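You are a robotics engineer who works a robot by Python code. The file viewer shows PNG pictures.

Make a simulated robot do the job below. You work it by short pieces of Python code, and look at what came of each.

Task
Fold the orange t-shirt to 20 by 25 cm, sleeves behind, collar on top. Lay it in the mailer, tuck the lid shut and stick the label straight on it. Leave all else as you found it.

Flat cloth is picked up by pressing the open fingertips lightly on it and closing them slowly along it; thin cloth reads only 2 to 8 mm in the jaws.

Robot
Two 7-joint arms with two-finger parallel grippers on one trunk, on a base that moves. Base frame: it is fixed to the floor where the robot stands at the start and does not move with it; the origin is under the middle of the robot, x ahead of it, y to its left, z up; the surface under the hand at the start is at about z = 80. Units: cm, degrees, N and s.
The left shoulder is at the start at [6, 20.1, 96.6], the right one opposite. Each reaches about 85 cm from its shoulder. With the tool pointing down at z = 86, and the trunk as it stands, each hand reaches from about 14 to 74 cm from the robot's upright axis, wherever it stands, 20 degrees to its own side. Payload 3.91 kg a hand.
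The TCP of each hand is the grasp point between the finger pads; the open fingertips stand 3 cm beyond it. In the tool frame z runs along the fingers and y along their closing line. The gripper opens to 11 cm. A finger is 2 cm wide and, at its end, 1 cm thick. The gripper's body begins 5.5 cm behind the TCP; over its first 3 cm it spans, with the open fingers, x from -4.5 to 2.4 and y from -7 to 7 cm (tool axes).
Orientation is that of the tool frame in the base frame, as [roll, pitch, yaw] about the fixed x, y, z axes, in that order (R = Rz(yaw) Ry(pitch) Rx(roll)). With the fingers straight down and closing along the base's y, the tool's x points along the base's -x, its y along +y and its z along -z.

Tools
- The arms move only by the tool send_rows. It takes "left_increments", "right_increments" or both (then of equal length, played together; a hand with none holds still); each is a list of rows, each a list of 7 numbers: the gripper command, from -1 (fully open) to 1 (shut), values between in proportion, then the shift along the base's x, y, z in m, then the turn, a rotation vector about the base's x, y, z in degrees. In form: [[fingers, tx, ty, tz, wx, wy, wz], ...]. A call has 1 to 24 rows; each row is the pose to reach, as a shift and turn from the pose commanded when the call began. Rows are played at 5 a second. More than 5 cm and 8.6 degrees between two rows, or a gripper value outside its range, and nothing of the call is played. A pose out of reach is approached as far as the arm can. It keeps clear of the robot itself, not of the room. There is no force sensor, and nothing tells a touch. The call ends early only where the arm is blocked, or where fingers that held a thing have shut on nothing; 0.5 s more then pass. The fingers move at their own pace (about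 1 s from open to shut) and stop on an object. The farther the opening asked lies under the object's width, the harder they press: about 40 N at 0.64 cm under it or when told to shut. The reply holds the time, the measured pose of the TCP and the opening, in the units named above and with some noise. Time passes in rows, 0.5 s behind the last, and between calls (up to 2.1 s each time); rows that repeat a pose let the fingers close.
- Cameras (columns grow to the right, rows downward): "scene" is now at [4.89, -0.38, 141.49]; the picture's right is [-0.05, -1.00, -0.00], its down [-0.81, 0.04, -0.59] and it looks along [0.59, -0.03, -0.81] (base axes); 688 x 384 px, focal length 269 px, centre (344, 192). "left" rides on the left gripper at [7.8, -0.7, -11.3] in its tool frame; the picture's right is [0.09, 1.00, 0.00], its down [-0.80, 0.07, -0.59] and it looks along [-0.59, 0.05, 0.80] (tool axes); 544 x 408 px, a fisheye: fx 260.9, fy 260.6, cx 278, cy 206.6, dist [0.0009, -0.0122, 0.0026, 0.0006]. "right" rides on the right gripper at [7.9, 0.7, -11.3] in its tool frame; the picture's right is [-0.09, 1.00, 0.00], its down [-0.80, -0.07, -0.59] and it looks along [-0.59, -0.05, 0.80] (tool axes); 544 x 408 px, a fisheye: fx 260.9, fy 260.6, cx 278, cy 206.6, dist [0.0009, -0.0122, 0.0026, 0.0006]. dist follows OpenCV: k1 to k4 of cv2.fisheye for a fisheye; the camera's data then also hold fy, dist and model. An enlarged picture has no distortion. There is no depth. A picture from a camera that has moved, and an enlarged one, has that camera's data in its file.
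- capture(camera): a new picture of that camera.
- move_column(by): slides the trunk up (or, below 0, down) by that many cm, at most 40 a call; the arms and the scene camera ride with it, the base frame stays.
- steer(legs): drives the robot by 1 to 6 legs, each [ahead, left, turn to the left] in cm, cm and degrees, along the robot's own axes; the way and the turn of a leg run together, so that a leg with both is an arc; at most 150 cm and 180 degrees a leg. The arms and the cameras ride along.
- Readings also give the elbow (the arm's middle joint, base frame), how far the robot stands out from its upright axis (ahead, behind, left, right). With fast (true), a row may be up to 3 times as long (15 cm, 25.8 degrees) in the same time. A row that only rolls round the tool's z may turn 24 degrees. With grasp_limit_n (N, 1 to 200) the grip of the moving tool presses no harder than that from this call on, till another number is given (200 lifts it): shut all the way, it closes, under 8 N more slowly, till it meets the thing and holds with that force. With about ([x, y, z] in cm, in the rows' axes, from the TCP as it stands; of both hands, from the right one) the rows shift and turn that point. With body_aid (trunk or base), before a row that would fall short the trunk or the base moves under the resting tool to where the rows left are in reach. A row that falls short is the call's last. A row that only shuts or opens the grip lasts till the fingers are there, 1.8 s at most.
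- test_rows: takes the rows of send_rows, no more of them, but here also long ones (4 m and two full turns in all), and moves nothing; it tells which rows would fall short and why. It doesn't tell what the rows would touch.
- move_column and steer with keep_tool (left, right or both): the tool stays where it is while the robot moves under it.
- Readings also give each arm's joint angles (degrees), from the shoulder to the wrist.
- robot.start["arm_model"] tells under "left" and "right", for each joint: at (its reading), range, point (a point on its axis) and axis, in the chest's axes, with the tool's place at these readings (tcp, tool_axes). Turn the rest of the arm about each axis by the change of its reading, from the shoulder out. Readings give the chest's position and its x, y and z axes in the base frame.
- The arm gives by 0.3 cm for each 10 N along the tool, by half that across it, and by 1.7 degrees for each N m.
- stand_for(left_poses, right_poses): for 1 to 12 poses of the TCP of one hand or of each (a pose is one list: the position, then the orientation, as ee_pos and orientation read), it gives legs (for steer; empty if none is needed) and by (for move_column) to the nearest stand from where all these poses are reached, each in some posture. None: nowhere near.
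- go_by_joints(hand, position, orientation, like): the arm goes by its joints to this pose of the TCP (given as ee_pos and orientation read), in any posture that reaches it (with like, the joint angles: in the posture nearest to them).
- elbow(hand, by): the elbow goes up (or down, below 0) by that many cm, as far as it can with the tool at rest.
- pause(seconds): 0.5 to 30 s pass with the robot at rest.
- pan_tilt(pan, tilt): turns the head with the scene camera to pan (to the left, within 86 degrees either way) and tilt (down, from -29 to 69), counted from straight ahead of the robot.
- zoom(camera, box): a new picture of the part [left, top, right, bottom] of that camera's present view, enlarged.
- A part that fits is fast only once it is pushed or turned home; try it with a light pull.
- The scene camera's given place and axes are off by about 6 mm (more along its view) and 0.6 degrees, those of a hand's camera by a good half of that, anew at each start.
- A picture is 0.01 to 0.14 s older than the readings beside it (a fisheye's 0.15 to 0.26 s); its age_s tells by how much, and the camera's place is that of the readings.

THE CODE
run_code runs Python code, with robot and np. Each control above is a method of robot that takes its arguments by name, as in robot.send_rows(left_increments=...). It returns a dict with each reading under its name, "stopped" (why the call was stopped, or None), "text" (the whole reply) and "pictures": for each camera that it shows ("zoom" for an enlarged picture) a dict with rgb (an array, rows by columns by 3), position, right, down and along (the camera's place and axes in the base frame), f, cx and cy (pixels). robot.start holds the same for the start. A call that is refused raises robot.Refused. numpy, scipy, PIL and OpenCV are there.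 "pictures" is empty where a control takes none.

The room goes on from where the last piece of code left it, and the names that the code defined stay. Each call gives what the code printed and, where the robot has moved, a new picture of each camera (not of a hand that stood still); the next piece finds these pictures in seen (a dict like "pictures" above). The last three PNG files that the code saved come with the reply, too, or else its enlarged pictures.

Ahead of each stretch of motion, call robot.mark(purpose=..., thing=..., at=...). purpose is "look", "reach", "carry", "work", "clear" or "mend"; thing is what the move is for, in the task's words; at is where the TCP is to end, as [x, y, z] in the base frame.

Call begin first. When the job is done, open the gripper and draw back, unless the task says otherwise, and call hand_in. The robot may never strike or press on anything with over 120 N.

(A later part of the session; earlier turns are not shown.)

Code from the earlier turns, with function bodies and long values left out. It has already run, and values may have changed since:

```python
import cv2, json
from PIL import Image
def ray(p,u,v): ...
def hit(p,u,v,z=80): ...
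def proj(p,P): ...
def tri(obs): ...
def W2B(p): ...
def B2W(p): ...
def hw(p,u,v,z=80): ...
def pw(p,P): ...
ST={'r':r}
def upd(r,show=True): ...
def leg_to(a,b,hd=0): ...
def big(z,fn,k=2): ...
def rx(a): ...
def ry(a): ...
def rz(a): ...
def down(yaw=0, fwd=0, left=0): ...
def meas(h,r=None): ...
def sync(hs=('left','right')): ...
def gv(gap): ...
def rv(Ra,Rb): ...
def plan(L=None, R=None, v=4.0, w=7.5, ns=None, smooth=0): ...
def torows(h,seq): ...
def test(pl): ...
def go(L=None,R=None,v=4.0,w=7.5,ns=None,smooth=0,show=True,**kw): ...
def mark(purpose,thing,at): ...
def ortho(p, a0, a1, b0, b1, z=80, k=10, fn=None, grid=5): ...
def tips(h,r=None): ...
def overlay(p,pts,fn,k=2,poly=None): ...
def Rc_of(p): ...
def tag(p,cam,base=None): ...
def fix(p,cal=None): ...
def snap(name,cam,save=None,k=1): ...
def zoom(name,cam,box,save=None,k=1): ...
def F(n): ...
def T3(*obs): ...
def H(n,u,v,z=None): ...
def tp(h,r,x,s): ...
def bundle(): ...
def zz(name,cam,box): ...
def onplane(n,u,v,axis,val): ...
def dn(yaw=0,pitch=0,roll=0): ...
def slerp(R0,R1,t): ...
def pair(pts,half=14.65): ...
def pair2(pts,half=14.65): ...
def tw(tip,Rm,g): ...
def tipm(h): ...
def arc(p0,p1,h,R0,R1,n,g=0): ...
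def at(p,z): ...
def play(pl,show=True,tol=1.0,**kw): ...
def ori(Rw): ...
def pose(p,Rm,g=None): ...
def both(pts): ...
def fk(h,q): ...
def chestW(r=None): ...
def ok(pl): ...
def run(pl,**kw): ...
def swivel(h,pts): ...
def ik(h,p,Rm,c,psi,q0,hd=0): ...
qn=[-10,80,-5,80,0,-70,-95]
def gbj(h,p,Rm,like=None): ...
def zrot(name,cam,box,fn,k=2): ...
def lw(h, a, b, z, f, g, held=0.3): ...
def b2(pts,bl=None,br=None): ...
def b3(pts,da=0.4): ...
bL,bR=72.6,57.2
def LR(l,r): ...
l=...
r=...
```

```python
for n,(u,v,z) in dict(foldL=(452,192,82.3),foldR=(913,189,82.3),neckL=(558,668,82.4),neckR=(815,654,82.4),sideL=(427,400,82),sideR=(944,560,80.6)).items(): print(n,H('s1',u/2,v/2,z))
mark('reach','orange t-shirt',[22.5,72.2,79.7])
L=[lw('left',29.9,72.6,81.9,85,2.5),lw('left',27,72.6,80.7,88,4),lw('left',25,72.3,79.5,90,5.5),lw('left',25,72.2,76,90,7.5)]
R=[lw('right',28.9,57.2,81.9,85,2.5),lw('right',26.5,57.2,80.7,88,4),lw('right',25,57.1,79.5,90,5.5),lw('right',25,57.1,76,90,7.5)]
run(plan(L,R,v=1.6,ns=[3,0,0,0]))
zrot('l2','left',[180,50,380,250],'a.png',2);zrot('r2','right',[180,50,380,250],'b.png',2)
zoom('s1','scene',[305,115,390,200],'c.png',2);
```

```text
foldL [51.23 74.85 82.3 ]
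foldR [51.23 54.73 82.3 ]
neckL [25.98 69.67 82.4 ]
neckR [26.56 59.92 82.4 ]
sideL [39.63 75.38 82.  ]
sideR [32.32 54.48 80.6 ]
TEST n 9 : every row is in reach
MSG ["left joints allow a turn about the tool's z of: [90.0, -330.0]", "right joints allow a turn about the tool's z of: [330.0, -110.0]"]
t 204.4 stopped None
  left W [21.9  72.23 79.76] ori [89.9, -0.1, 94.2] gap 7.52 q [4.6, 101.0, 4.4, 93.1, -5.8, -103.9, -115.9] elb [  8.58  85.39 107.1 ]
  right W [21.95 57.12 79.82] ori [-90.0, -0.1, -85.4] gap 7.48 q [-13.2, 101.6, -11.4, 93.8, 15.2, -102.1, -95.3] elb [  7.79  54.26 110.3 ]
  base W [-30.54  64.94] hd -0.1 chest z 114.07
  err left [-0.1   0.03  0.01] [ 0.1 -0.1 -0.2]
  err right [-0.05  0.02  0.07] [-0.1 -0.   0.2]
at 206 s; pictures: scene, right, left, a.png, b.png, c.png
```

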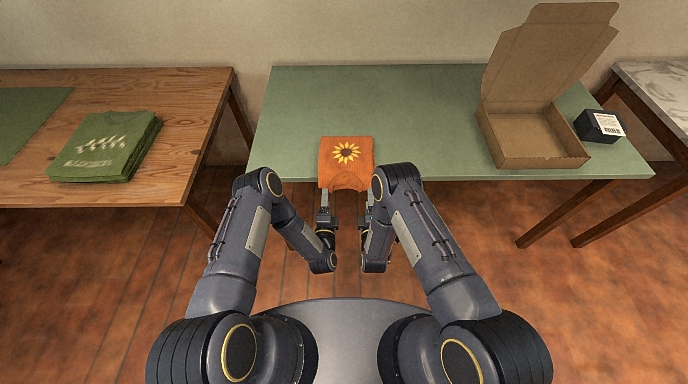

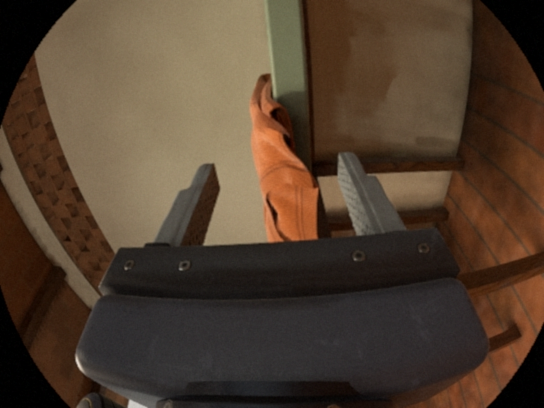

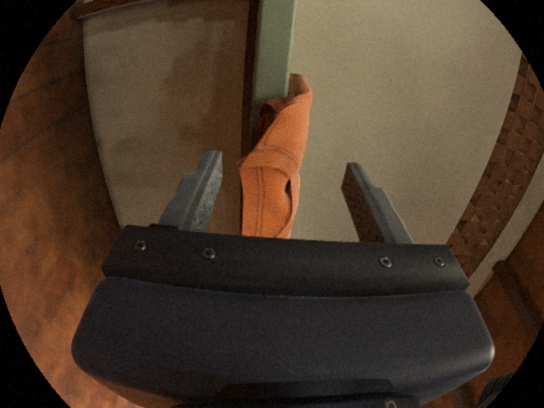

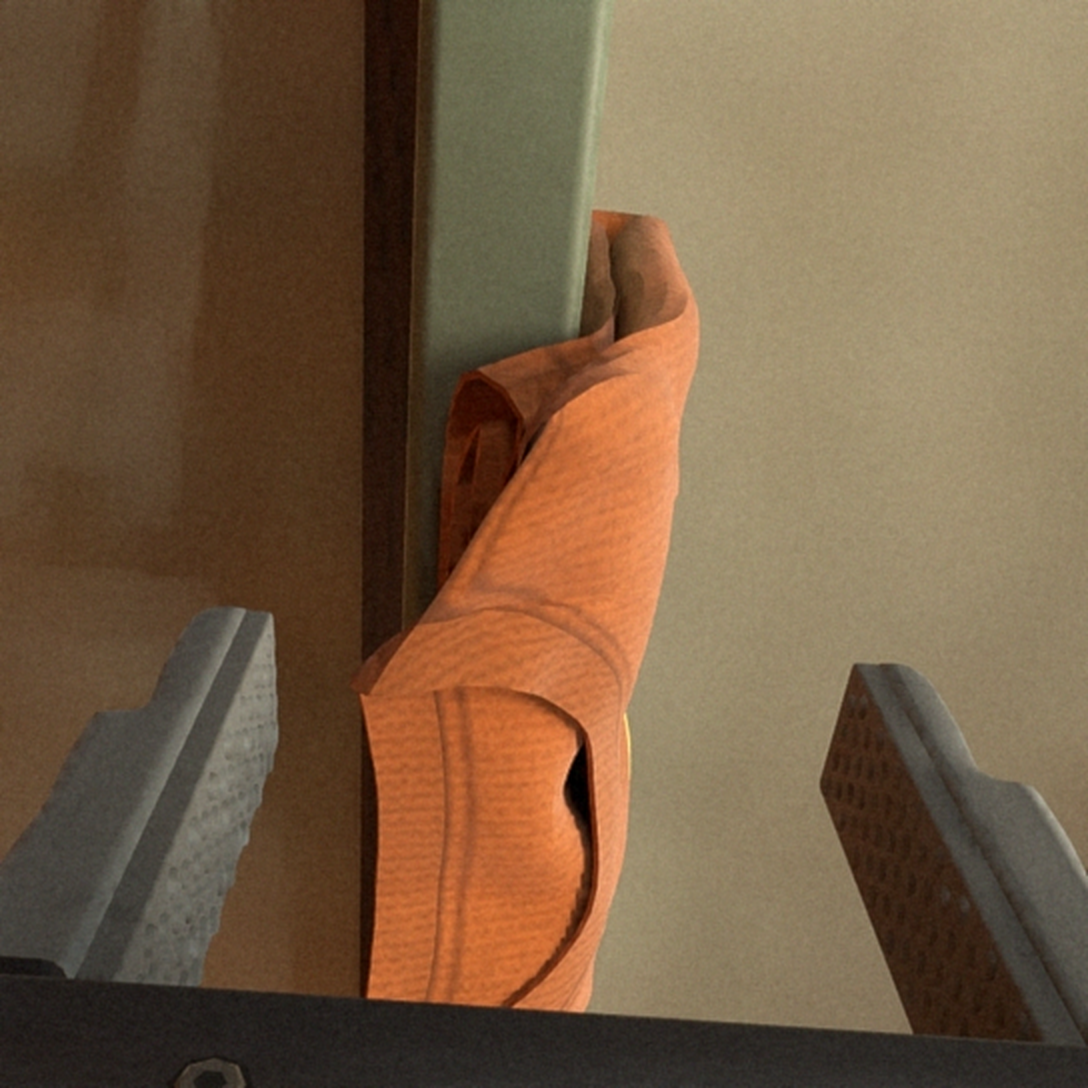

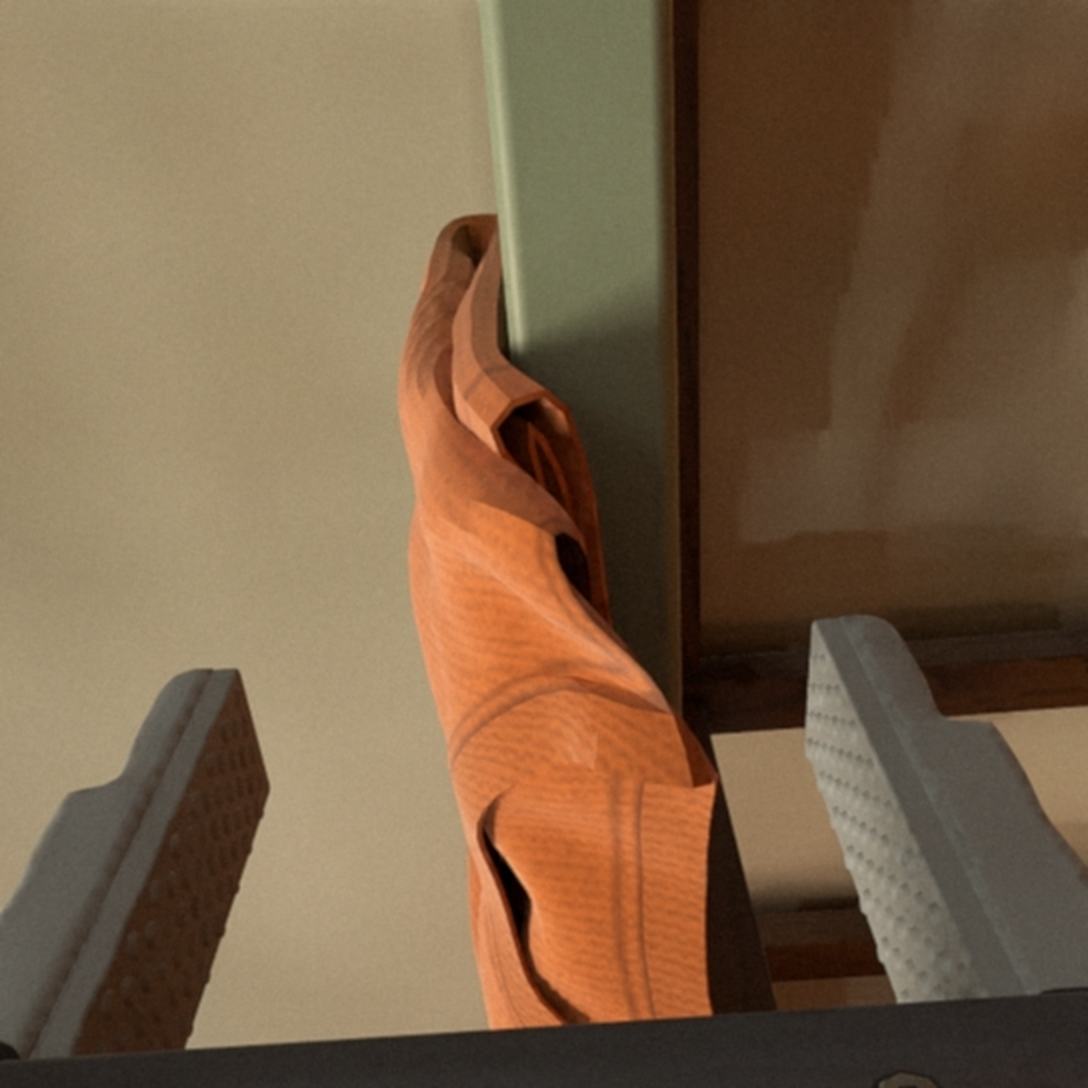

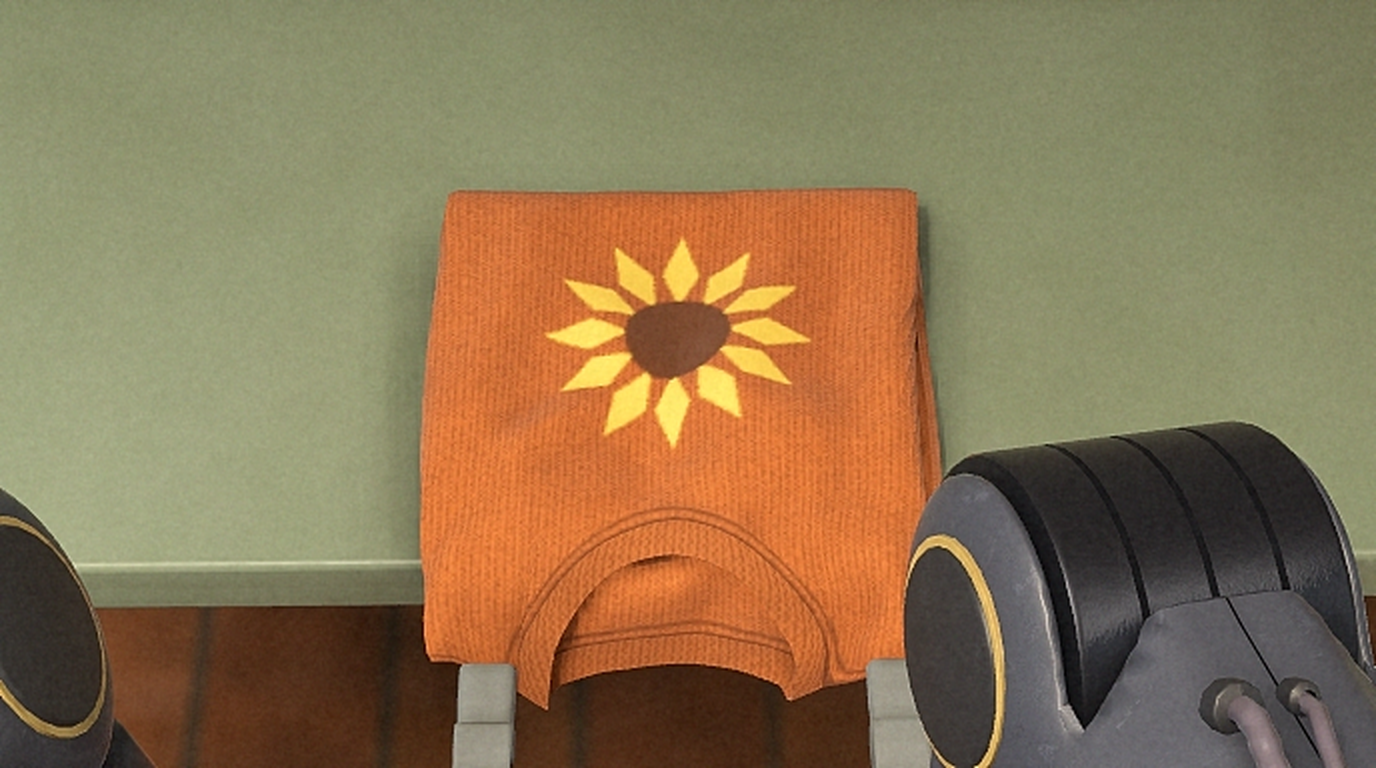

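```python
bL,bR=72.3,57.2
mark('reach','orange t-shirt',[29.5,bL,80.2])
def st(a,z,f,g): return lw('left',a,bL,z,f,g),lw('right',a,bR,z,f,g)
W_=[st(32.3,76.3,94,7.2),st(32.55,79.75,94,3.4),st(32.55,79.8,92,0),st(32.55,79.8,92,0)]
run(plan([w[0] for w in W_],[w[1] for w in W_],v=[2.5,1.0,1,1],ns=[0,0,4,2]))
zrot('l2','left',[180,50,380,250],'a.png',2);zrot('r2','right',[180,50,380,250],'b.png',2)
zoom('s1','scene',[305,115,390,200],'c.png',2);
```

```text
TEST n 11 : every row is in reach
MSG ["left joints allow a turn about the tool's z of: [100.0, -320.0]", "right joints allow a turn about the tool's z of: [320.0, -100.0]"]
t 207.8 stopped None
  left W [29.49 72.33 80.06] ori [87.4, 0.1, 94.4] gap 0.88 q [4.4, 100.5, 4.9, 79.5, -6.3, -92.1, -114.8] elb [  8.68  85.39 107.5 ]
  right W [29.55 57.21 80.07] ori [-87.4, -0.3, -85.4] gap 0.7 q [-12.1, 101.5, -14.1, 79.8, 14.0, -90.8, -96.5] elb [  7.85  53.76 110.2 ]
  base W [-30.55  64.94] hd -0.1 chest z 114.18
  err left [-0.06  0.03  0.21] [-0.1 -0.6  0. ]
  err right [-0.    0.01  0.22] [-0.3 -0.6  0.2]
at 208 s; pictures: scene, right, left, a.png, b.png, c.png
```

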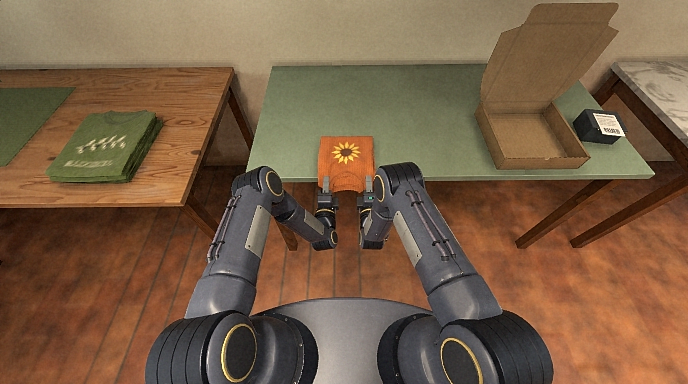

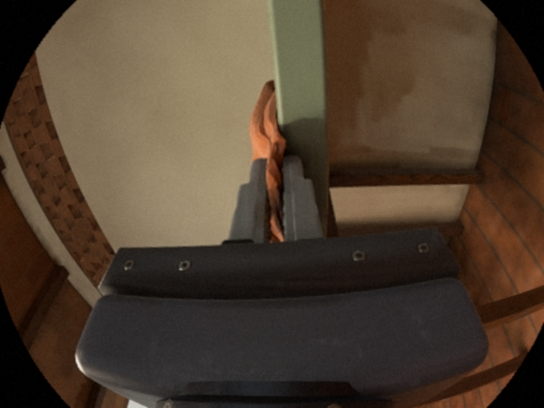

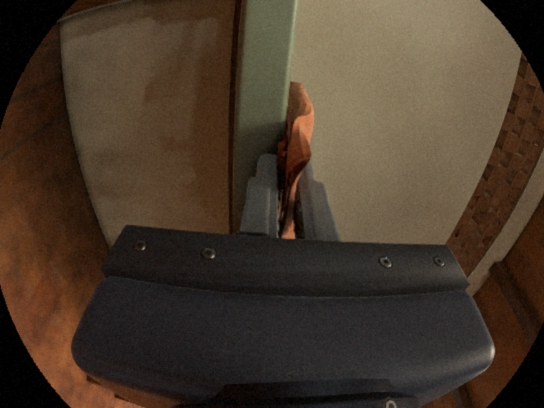

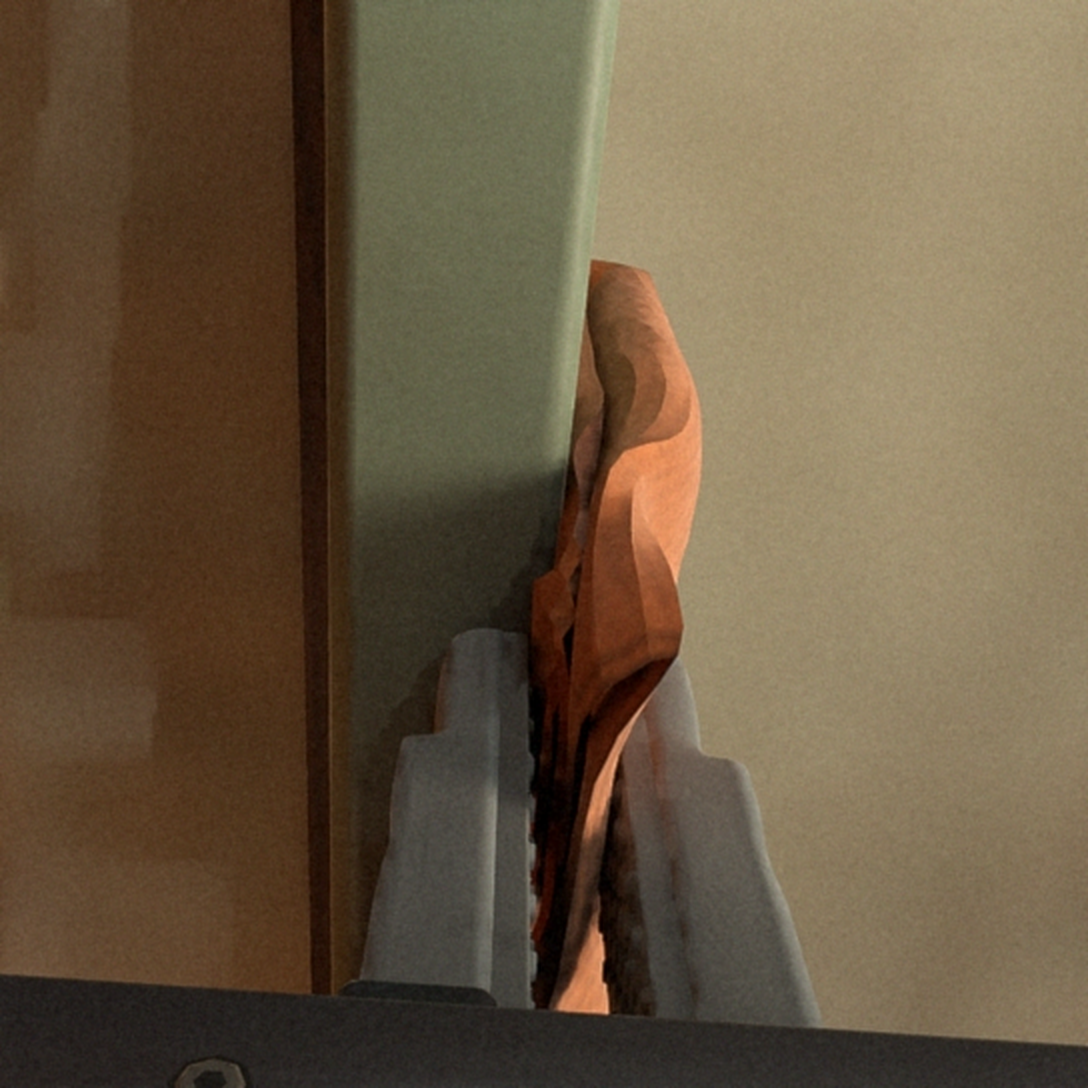

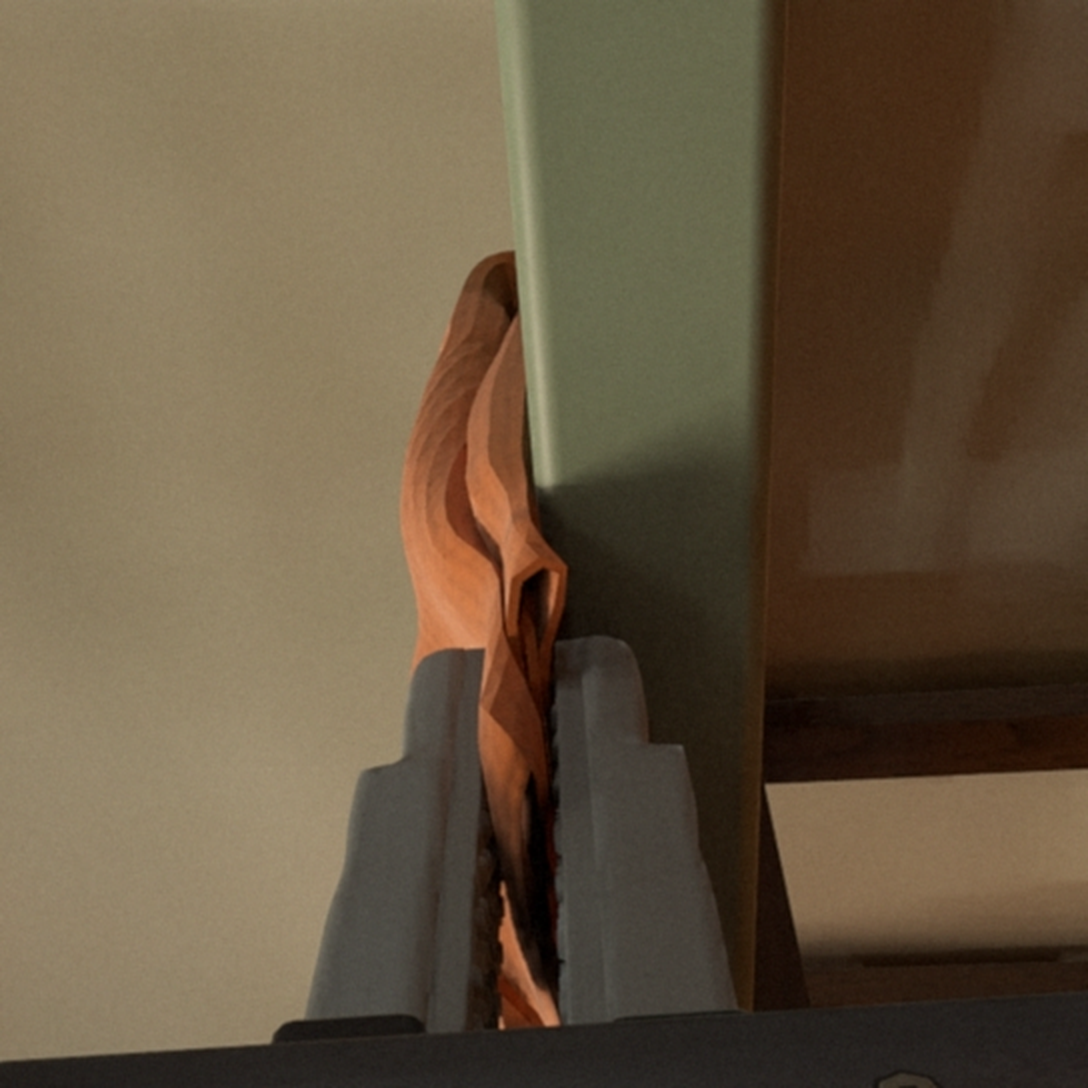

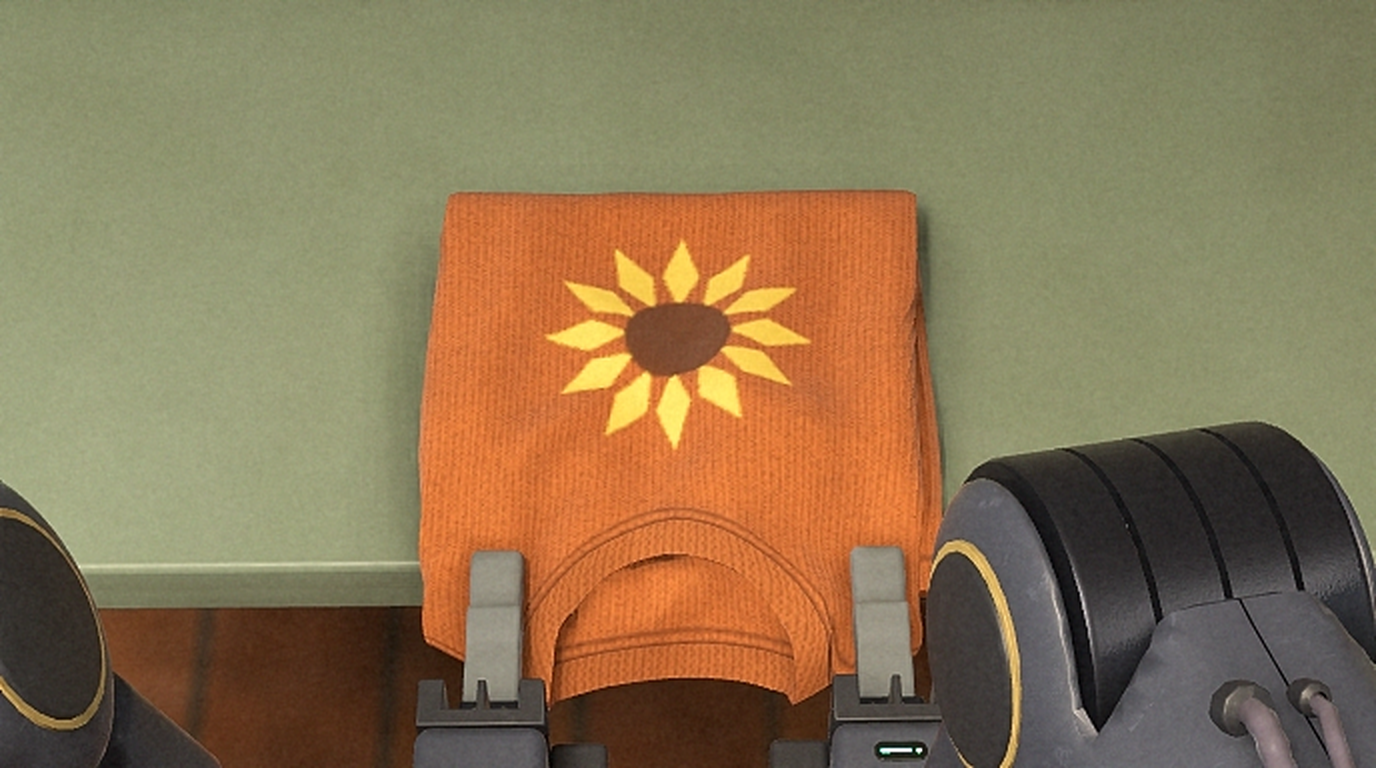

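```python
for ab in(-10,-4):
    for P,f in(([63,2.1,101],70),([53,2.1,92],52),([46,2.1,84],36)):
        q,e,el=ik('left',tw(P,down(-90,f),0)[0],down(-90,f),np.array([ab,-5.4,113.6]),25,qn);print(ab,P,np.round(q),round(e,2))
mark('carry','orange t-shirt',[40,bL,112])
run(plan(**b2([(32.3,82.5,90,0),(33.5,88,86,0),(37.5,97,78,0),(41,104,72,0),(42,110.5,70,0)],bL,bR),v=2.6,smooth=1))
zoom('s1','scene',[290,50,400,170],'c.png',1);
zrot('l2','left',[0,50,380,330],'a.png',1)
```

```text
-10 [63, 2.1, 101] [  -9.   59.    6.   87.   30.  -43. -133.] 0.0
-10 [53, 2.1, 92] [  -9.   58.    6.  101.   41.  -40. -137.] 0.0
-10 [46, 2.1, 84] [  -9.   62.    5.  104.   53.  -34. -143.] 0.0
-4 [63, 2.1, 101] [ -10.   55.    7.  101.   28.  -51. -128.] 0.0
-4 [53, 2.1, 92] [ -11.   55.    6.  113.   38.  -48. -129.] 0.0
-4 [46, 2.1, 84] [ -11.   60.    5.  116.   45.  -41. -131.] 0.0
TEST n 16 : every row is in reach
MSG ["left joints allow a turn about the tool's z of: [220.0, -360.0]", "right joints allow a turn about the tool's z of: [360.0, -220.0]"]
t 211.9 stopped None
  left W [ 39.17  72.26 111.56] ori [109.9, 0.1, 94.4] gap 0.86 q [-6.2, 48.8, 16.5, 89.7, 42.9, -41.1, -150.9] elb [  0.82  90.21 136.  ]
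  right W [ 39.12  57.23 111.57] ori [-109.8, -0.1, -85.4] gap 0.7 q [-28.3, 48.5, -17.5, 90.2, 38.1, -28.5, -125.4] elb [ -2.18  48.51 139.3 ]
  base W [-30.54  64.94] hd -0.1 chest z 114.11
  err left [-0.01 -0.04  0.03] [-0.1 -0.1  0. ]
  err right [-0.07  0.03  0.04] [-0.1 -0.2  0.2]
at 212 s; pictures: scene, right, left, c.png, a.png
```

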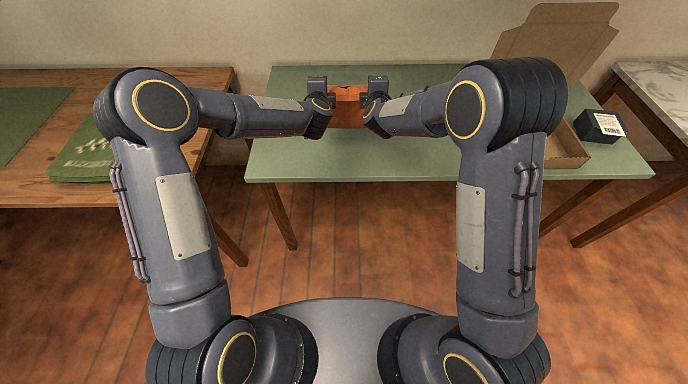

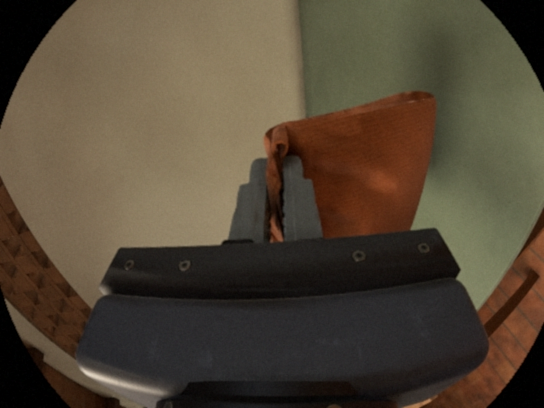

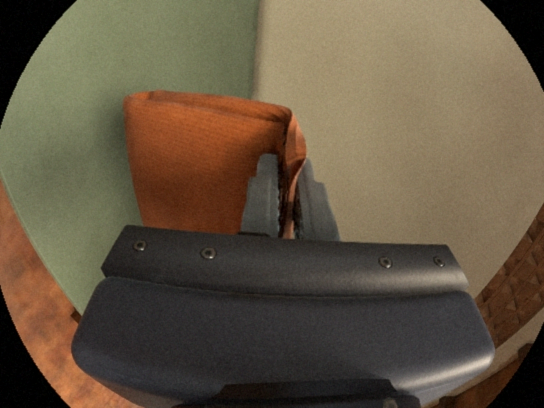

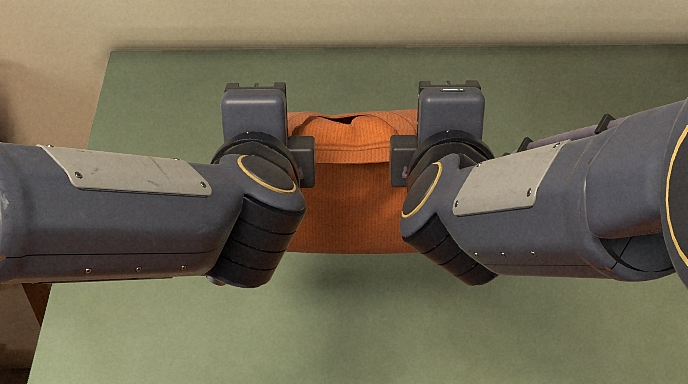

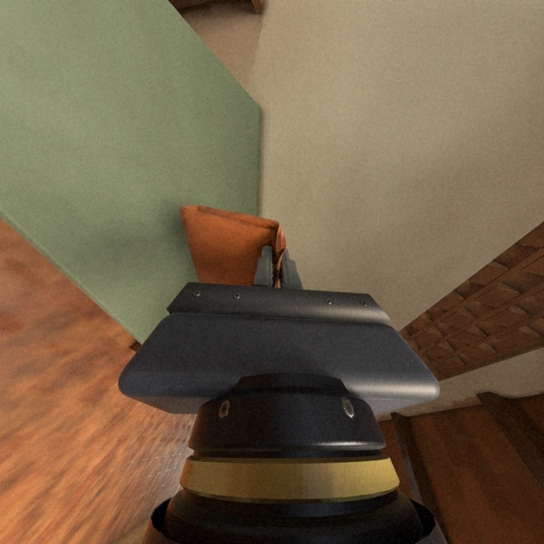

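```python
print(ST['r']['time_s'])
mark('carry','orange t-shirt',[51,2,112])
upd(robot.steer(legs=[leg_to(-19,-5.3,0)])); sync()
print(tipm('left'),tipm('right'))
zoom('s1','scene',[260,20,430,200],'a.png',2)
snap('l1','left');snap('r1','right');
```

```text
211.9
t 216.5 stopped None
  left W [ 50.92   2.6  111.59] ori [109.9, 0.2, 94.7] gap 0.86 q [-6.2, 48.8, 16.5, 89.7, 42.9, -41.1, -150.9] elb [ 12.49  20.3  136.  ]
  right W [ 50.94 -12.49 111.53] ori [-109.8, -0.1, -85.0] gap 0.7 q [-28.2, 48.5, -17.4, 90.4, 37.9, -28.6, -125.2] elb [  9.68 -21.51 139.3 ]
  base W [-18.58  -5.32] hd 0.2 chest z 114.11
[ 53.74   2.61 110.57] [ 53.76 -12.46 110.51]
at 217 s; pictures: scene, right, left, a.png
```

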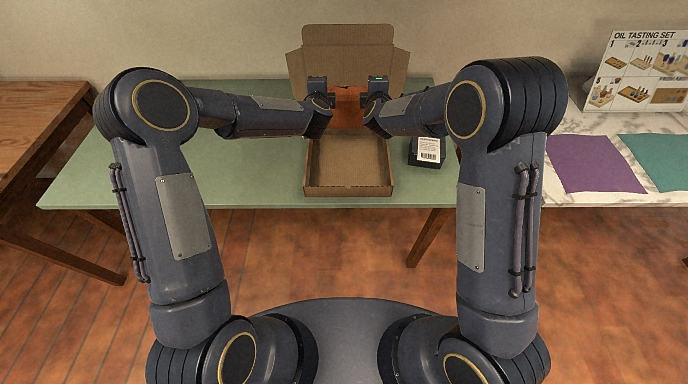

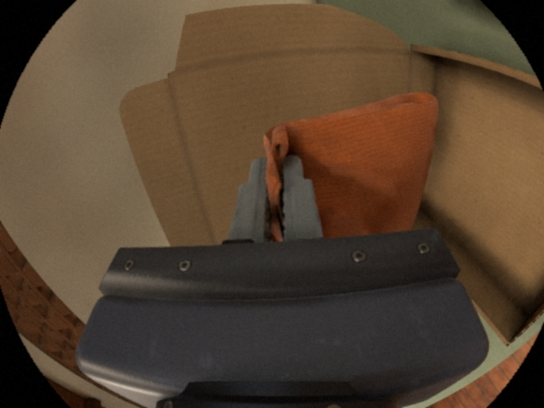

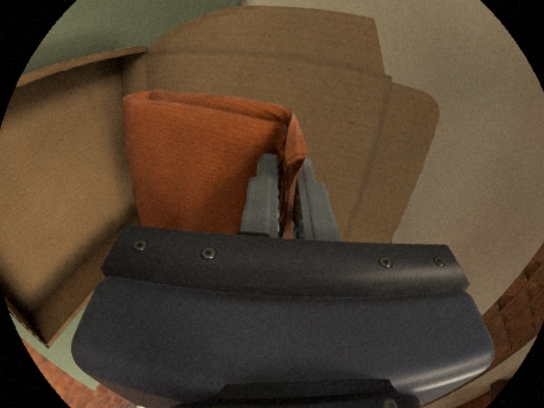

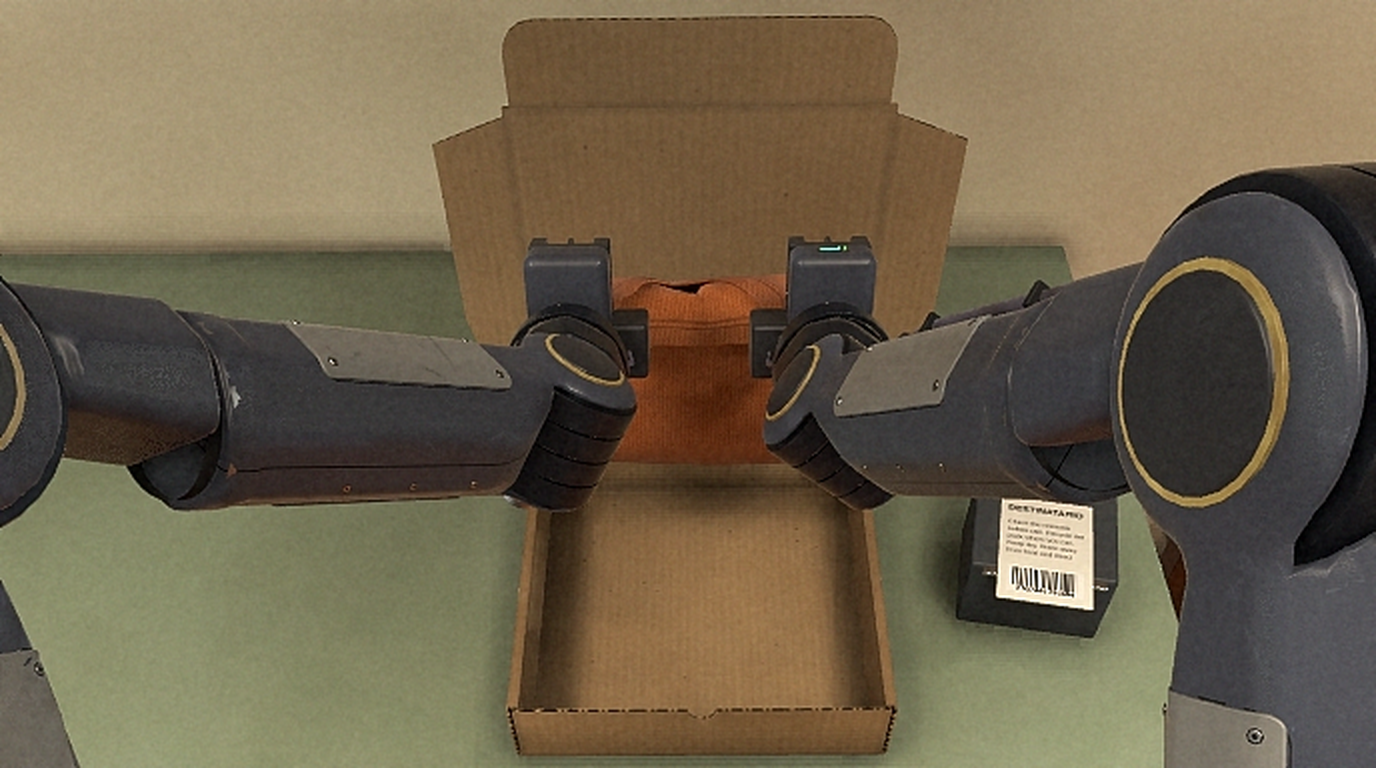

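```python
print('FLtop',H('s1',508/2,710/2,86.7),'FRtop',H('s1',896/2,708/2,86.7),'FLb',H('s1',518/2,754/2,80),'FRb',H('s1',888/2,752/2,80))
print('wingTL',T3(('s1',433/2,146/2),('l1',374,19)),'wingTR',T3(('s1',967/2,139/2),('r1',186,15)))
print('bottom L',onplane('l1',126,98,1,5.3),'R',onplane('r1',435,97,1,-15.1))
print('side L',[onplane('l1',u,v,1,5.3) for u,v in((150,91),(220,97),(290,108))])
print('BL top',onplane('l1',146,49,2,86.7),'BR top',onplane('r1',412,46,2,86.7))
```

```text
FLtop [35.89  9.48 86.7 ] FRtop [ 36.05 -20.07  86.7 ] FLb [36.19  9.61 80.  ] FRb [ 36.38 -20.43  80.  ]
wingTL (array([ 65.88,  13.78, 113.79]), array([0.04, 0.04])) wingTR (array([ 66.47, -24.04, 113.75]), array([0.1, 0.1]))
bottom L [55.5   5.3  94.71] R [ 56.92 -15.1   92.62]
side L [array([58.32,  5.3 , 95.07]), array([ 58.06,   5.3 , 103.34]), array([ 57.87,   5.3 , 109.24])]
BL top [65.79  9.36 86.7 ] BR top [ 65.98 -19.72  86.7 ]
at 217 s; pictures: none, as the robot has not moved
```

```python
bL,bR=2.15,-12.95
mark('carry','orange t-shirt',[44.5,bL,87])
upd(robot.steer(legs=[[8.2,0,-0.2]]),False); sync()
pl=plan(**b2([(62.2,103,68,0),(62.0,98.6,66,0),(59,96,62,0),(54,91.8,55,0),(49.6,87.8,48,0),(46.5,85.2,42,0)],bL,bR),v=[3,2.2,2,2,2,1.5],smooth=1)
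run(pl)
zoom('s1','scene',[280,110,420,230],'a.png',2)
zrot('l2','left',[120,20,420,260],'b.png',1);zrot('r2','right',[130,20,430,260],'c.png',1)
```

```text
TEST n 17 : every row is in reach
MSG ["left joints allow a turn about the tool's z of: [150.0, -360.0]", "right joints allow a turn about the tool's z of: [360.0, -200.0]"]
t 223.3 stopped None
  left W [44.47  2.15 87.51] ori [138.1, 0.2, 94.5] gap 0.84 q [-1.4, 63.9, 14.4, 106.1, 44.1, -44.7, -141.9] elb [ 25.67  19.49 128.4 ]
  right W [ 44.6  -13.    87.48] ori [-138.0, -0.1, -85.6] gap 0.7 q [-21.7, 63.0, -11.6, 106.5, 36.1, -31.0, -116.0] elb [ 23.34 -19.95 132.39]
  base W [-10.47  -5.2 ] hd -0.1 chest z 114.11
  err left [-0.03  0.    0.08] [-0.2  0.1  0.1]
  err right [ 0.11 -0.05  0.05] [-0.1 -0.   0. ]
at 224 s; pictures: scene, right, left, a.png, b.png, c.png
```

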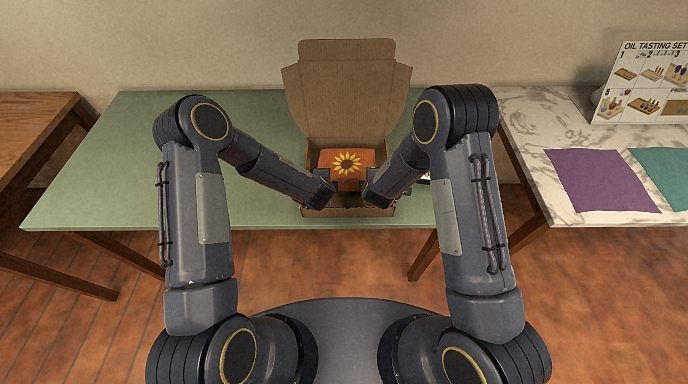

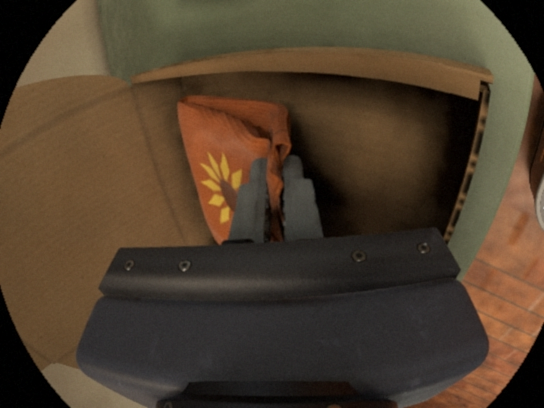

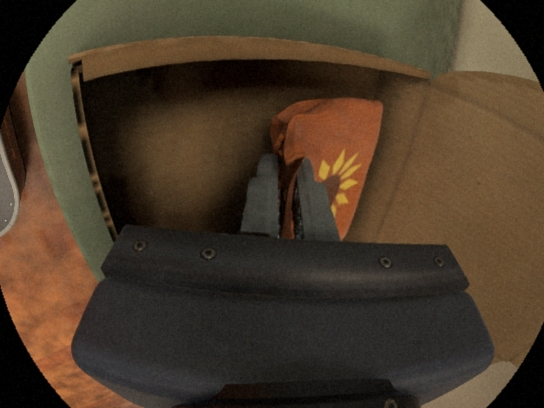

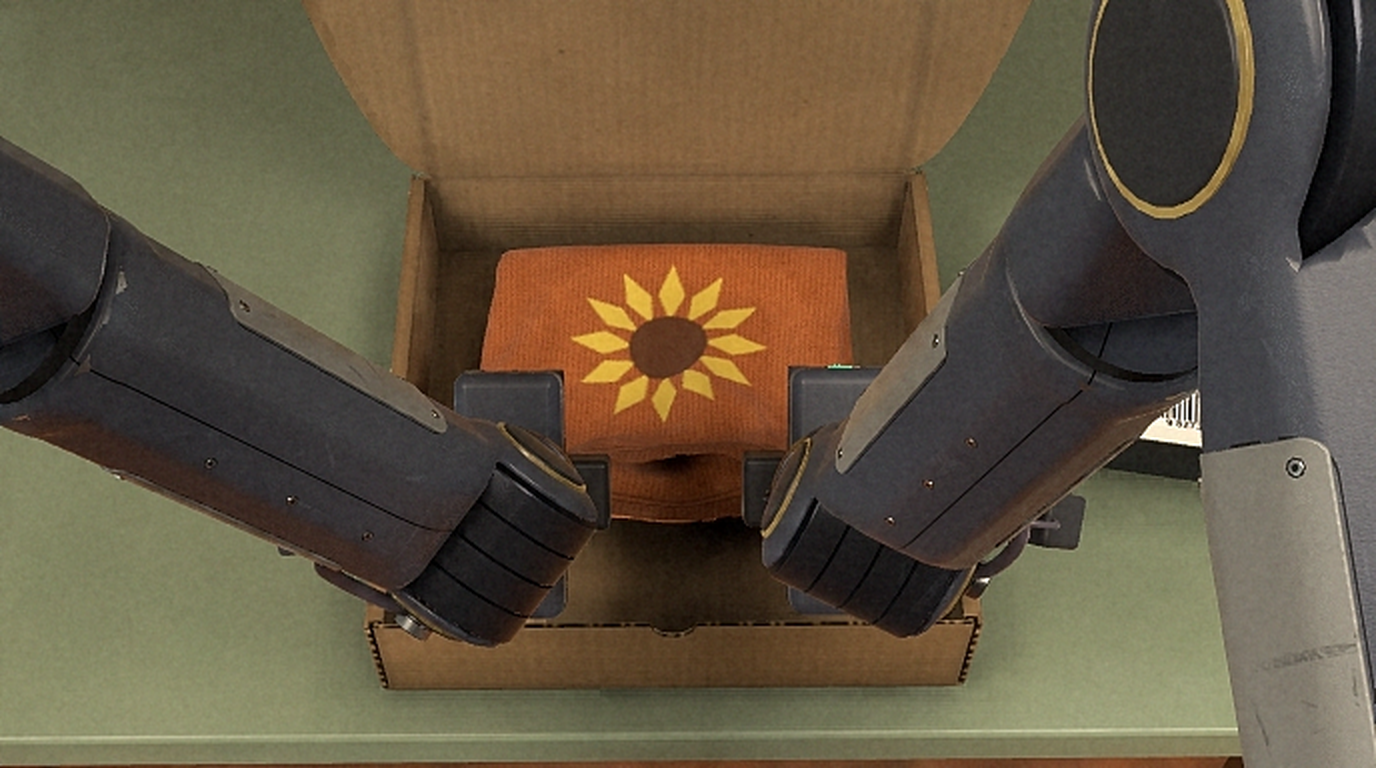

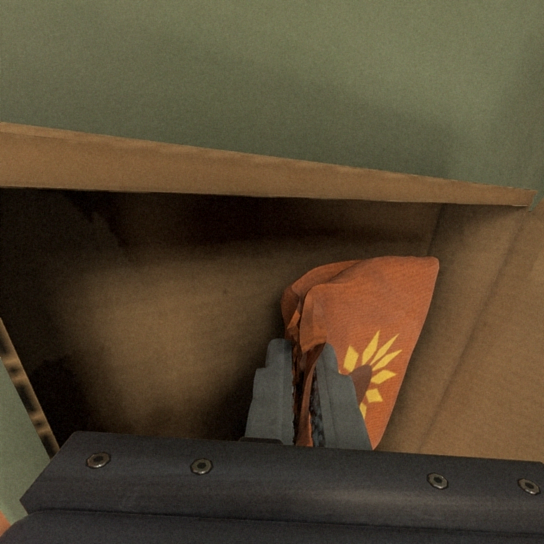

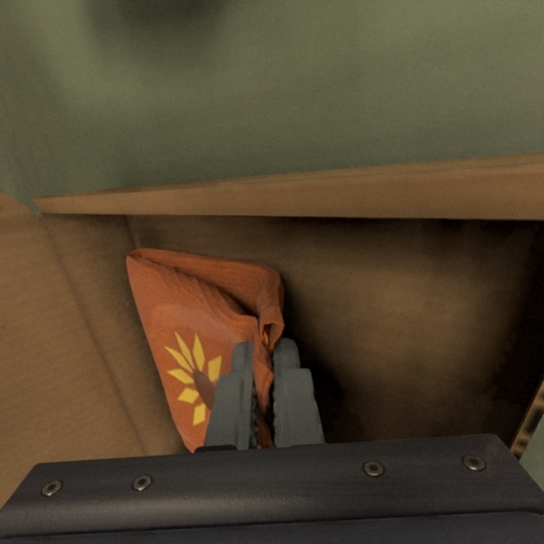

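```python
print('foldL',T3(('s1',501/2,254/2),('l2',436,259)),'foldR',T3(('s1',846/2,253/2),('r2',129,256)))
print(H('s1',670/2,243/2,82.3),'FL',H('s1',366/2,622/2,86.7),'FR',H('s1',982/2,618/2,86.7))
```

```text
foldL (array([64.1 ,  4.68, 82.08]), array([0.13, 0.13])) foldR (array([ 63.9 , -15.58,  82.2 ]), array([0.16, 0.16]))
[64.8  -5.27 82.3 ] FL [36.13  9.59 86.7 ] FR [ 36.24 -20.16  86.7 ]
at 224 s; pictures: none, as the robot has not moved
```

```python
mark('clear','orange t-shirt',[33,14,102])
W_=[st(46.2,84.9,42,2.6),st(43.2,85.6,42,3),st(40.5,87.3,42,3),st(38.5,92,45,3)]
run(plan([w[0] for w in W_],[w[1] for w in W_],v=[2,1.3,1.5,2.5],ns=[3,0,0,0]),show=False)
run(plan(L=[tw([38,16,98],down(-90,50),3)],R=[tw([38,-27,98],down(90,50),3)],v=4))
zoom('s1','scene',[280,110,420,230],'a.png',2)
ortho(F('s1'),30,70,-25,15,z=82,k=22,fn='b.png');
```

```text
TEST n 12 : every row is in reach
MSG ["left joints allow a turn about the tool's z of: [150.0, -360.0]", "right joints allow a turn about the tool's z of: [360.0, -180.0]"]
TEST n 4 : every row is in reach
MSG ["left joints allow a turn about the tool's z of: [190.0, -360.0]", "right joints allow a turn about the tool's z of: [360.0, -180.0]"]
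t 227.6 stopped None
  left W [35.67 16.04 99.9 ] ori [129.9, 0.0, 94.3] gap 3.04 q [17.8, 30.3, 16.8, 136.0, 23.2, -41.4, -132.5] elb [ 11.54  30.   139.8 ]
  right W [ 35.7  -27.08  99.94] ori [-130.2, 0.1, -85.4] gap 2.9 q [-7.7, 29.0, -14.5, 135.8, 7.4, -35.8, -109.3] elb [ 11.58 -33.29 142.7 ]
  base W [-10.47  -5.2 ] hd -0.1 chest z 114.15
  err left [-0.04  0.04 -0.03] [-0.  -0.1 -0.1]
  err right [-0.   -0.08  0.01] [0.1 0.2 0.2]
at 228 s; pictures: scene, right, left, a.png, b.png
```

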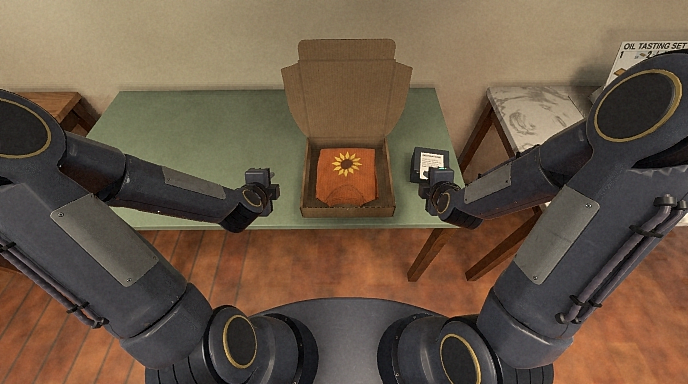

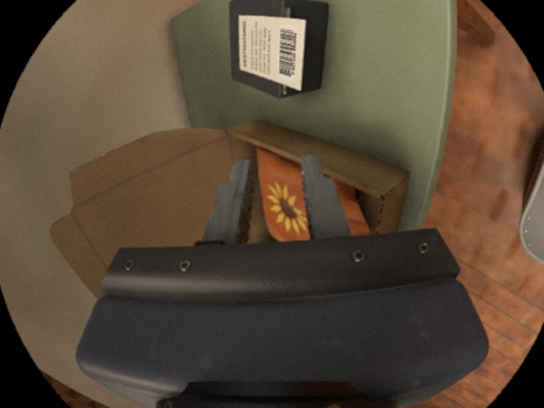

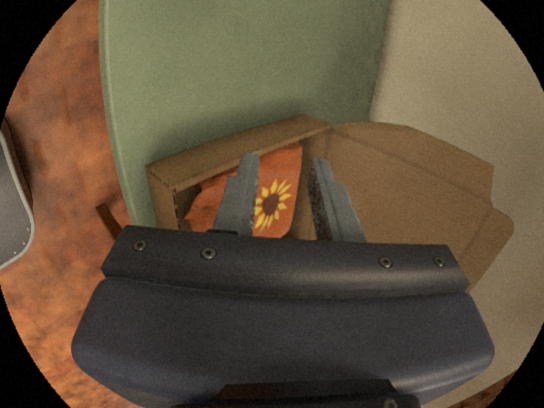

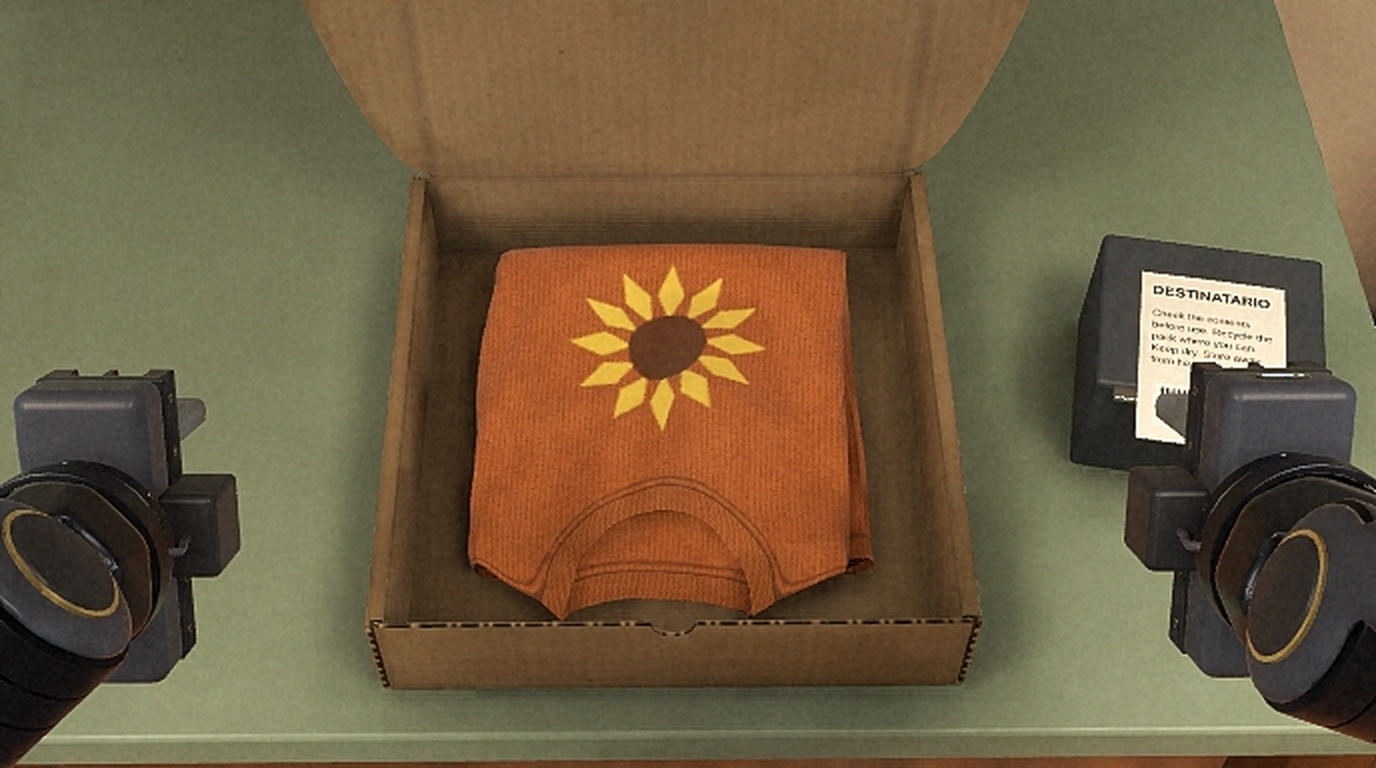

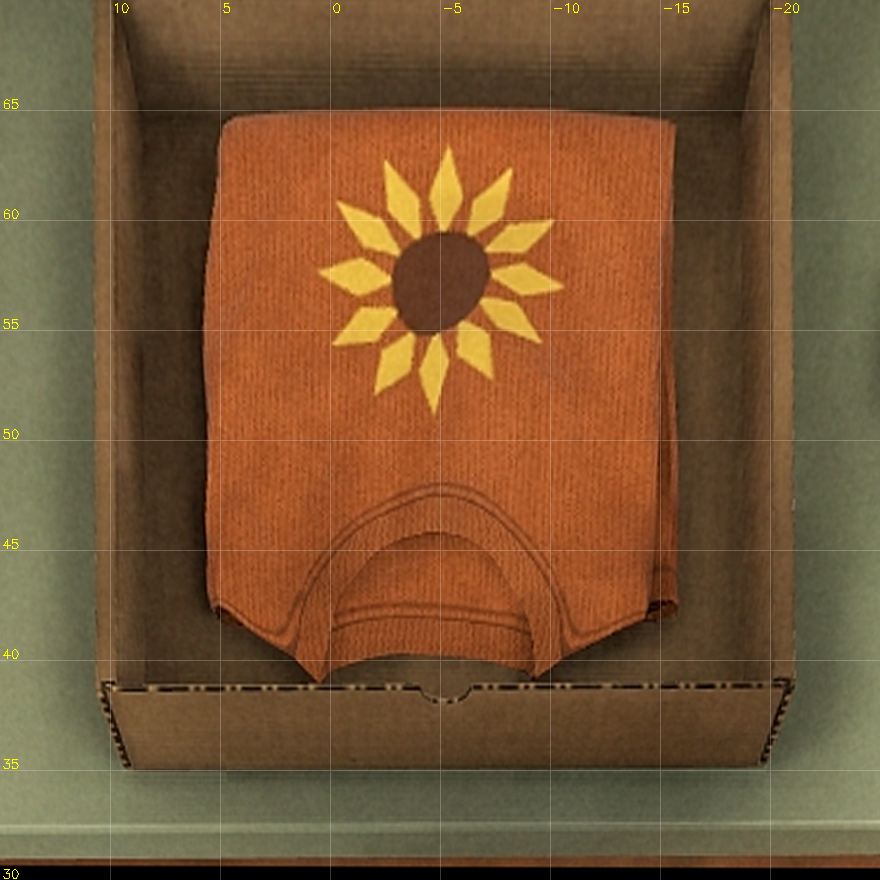

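```python
z=zoom('lid','scene',[265,25,430,160],'a.png',2)
zoom('cl','left',[135,145,225,235],'b.png',2)
zoom('hl','left',[290,95,400,185],'c.png',2)
def orthoA(p,aval,b0,b1,z0,z1,k=20,fn=None):
    Zs=z1-(np.arange(int((z1-z0)*k))+.5)/k; B=b1-(np.arange(int((b1-b0)*k))+.5)/k
    ZZ,BB=np.meshgrid(Zs,B,indexing='ij')
    uv=pw(p,np.stack([np.full(ZZ.size,aval),BB.ravel(),ZZ.ravel()],1)).astype(np.float32)
    im=cv2.remap(np.ascontiguousarray(p['rgb']),uv[:,0].reshape(ZZ.shape),uv[:,1].reshape(ZZ.shape),cv2.INTER_CUBIC)
    ov=im.copy()
    for z_ in np.arange(np.ceil(z0/5)*5,z1,5): y=int((z1-z_)*k); cv2.line(ov,(0,y),(im.shape[1],y),(255,255,255),1); cv2.putText(im,'%g'%z_,(2,y-2),0,.42,(255,255,0),1);cv2.putText(ov,'%g'%z_,(2,y-2),0,.42,(255,255,0),1)
    for b in np.arange(np.ceil(b0/5)*5,b1,5): x=int((b1-b)*k); cv2.line(ov,(x,0),(x,im.shape[0]),(255,255,255),1); cv2.putText(im,'%g'%b,(x+2,12),0,.42,(255,255,0),1);cv2.putText(ov,'%g'%b,(x+2,12),0,.42,(255,255,0),1)
    im=cv2.addWeighted(ov,.2,im,.8,0)
    if fn: Image.fromarray(im).save(fn)
orthoA(F('lid'),66.0,-28,18,82,126,22,'a.png')
```

```text
at 228 s; pictures: b.png, c.png, a.png
```

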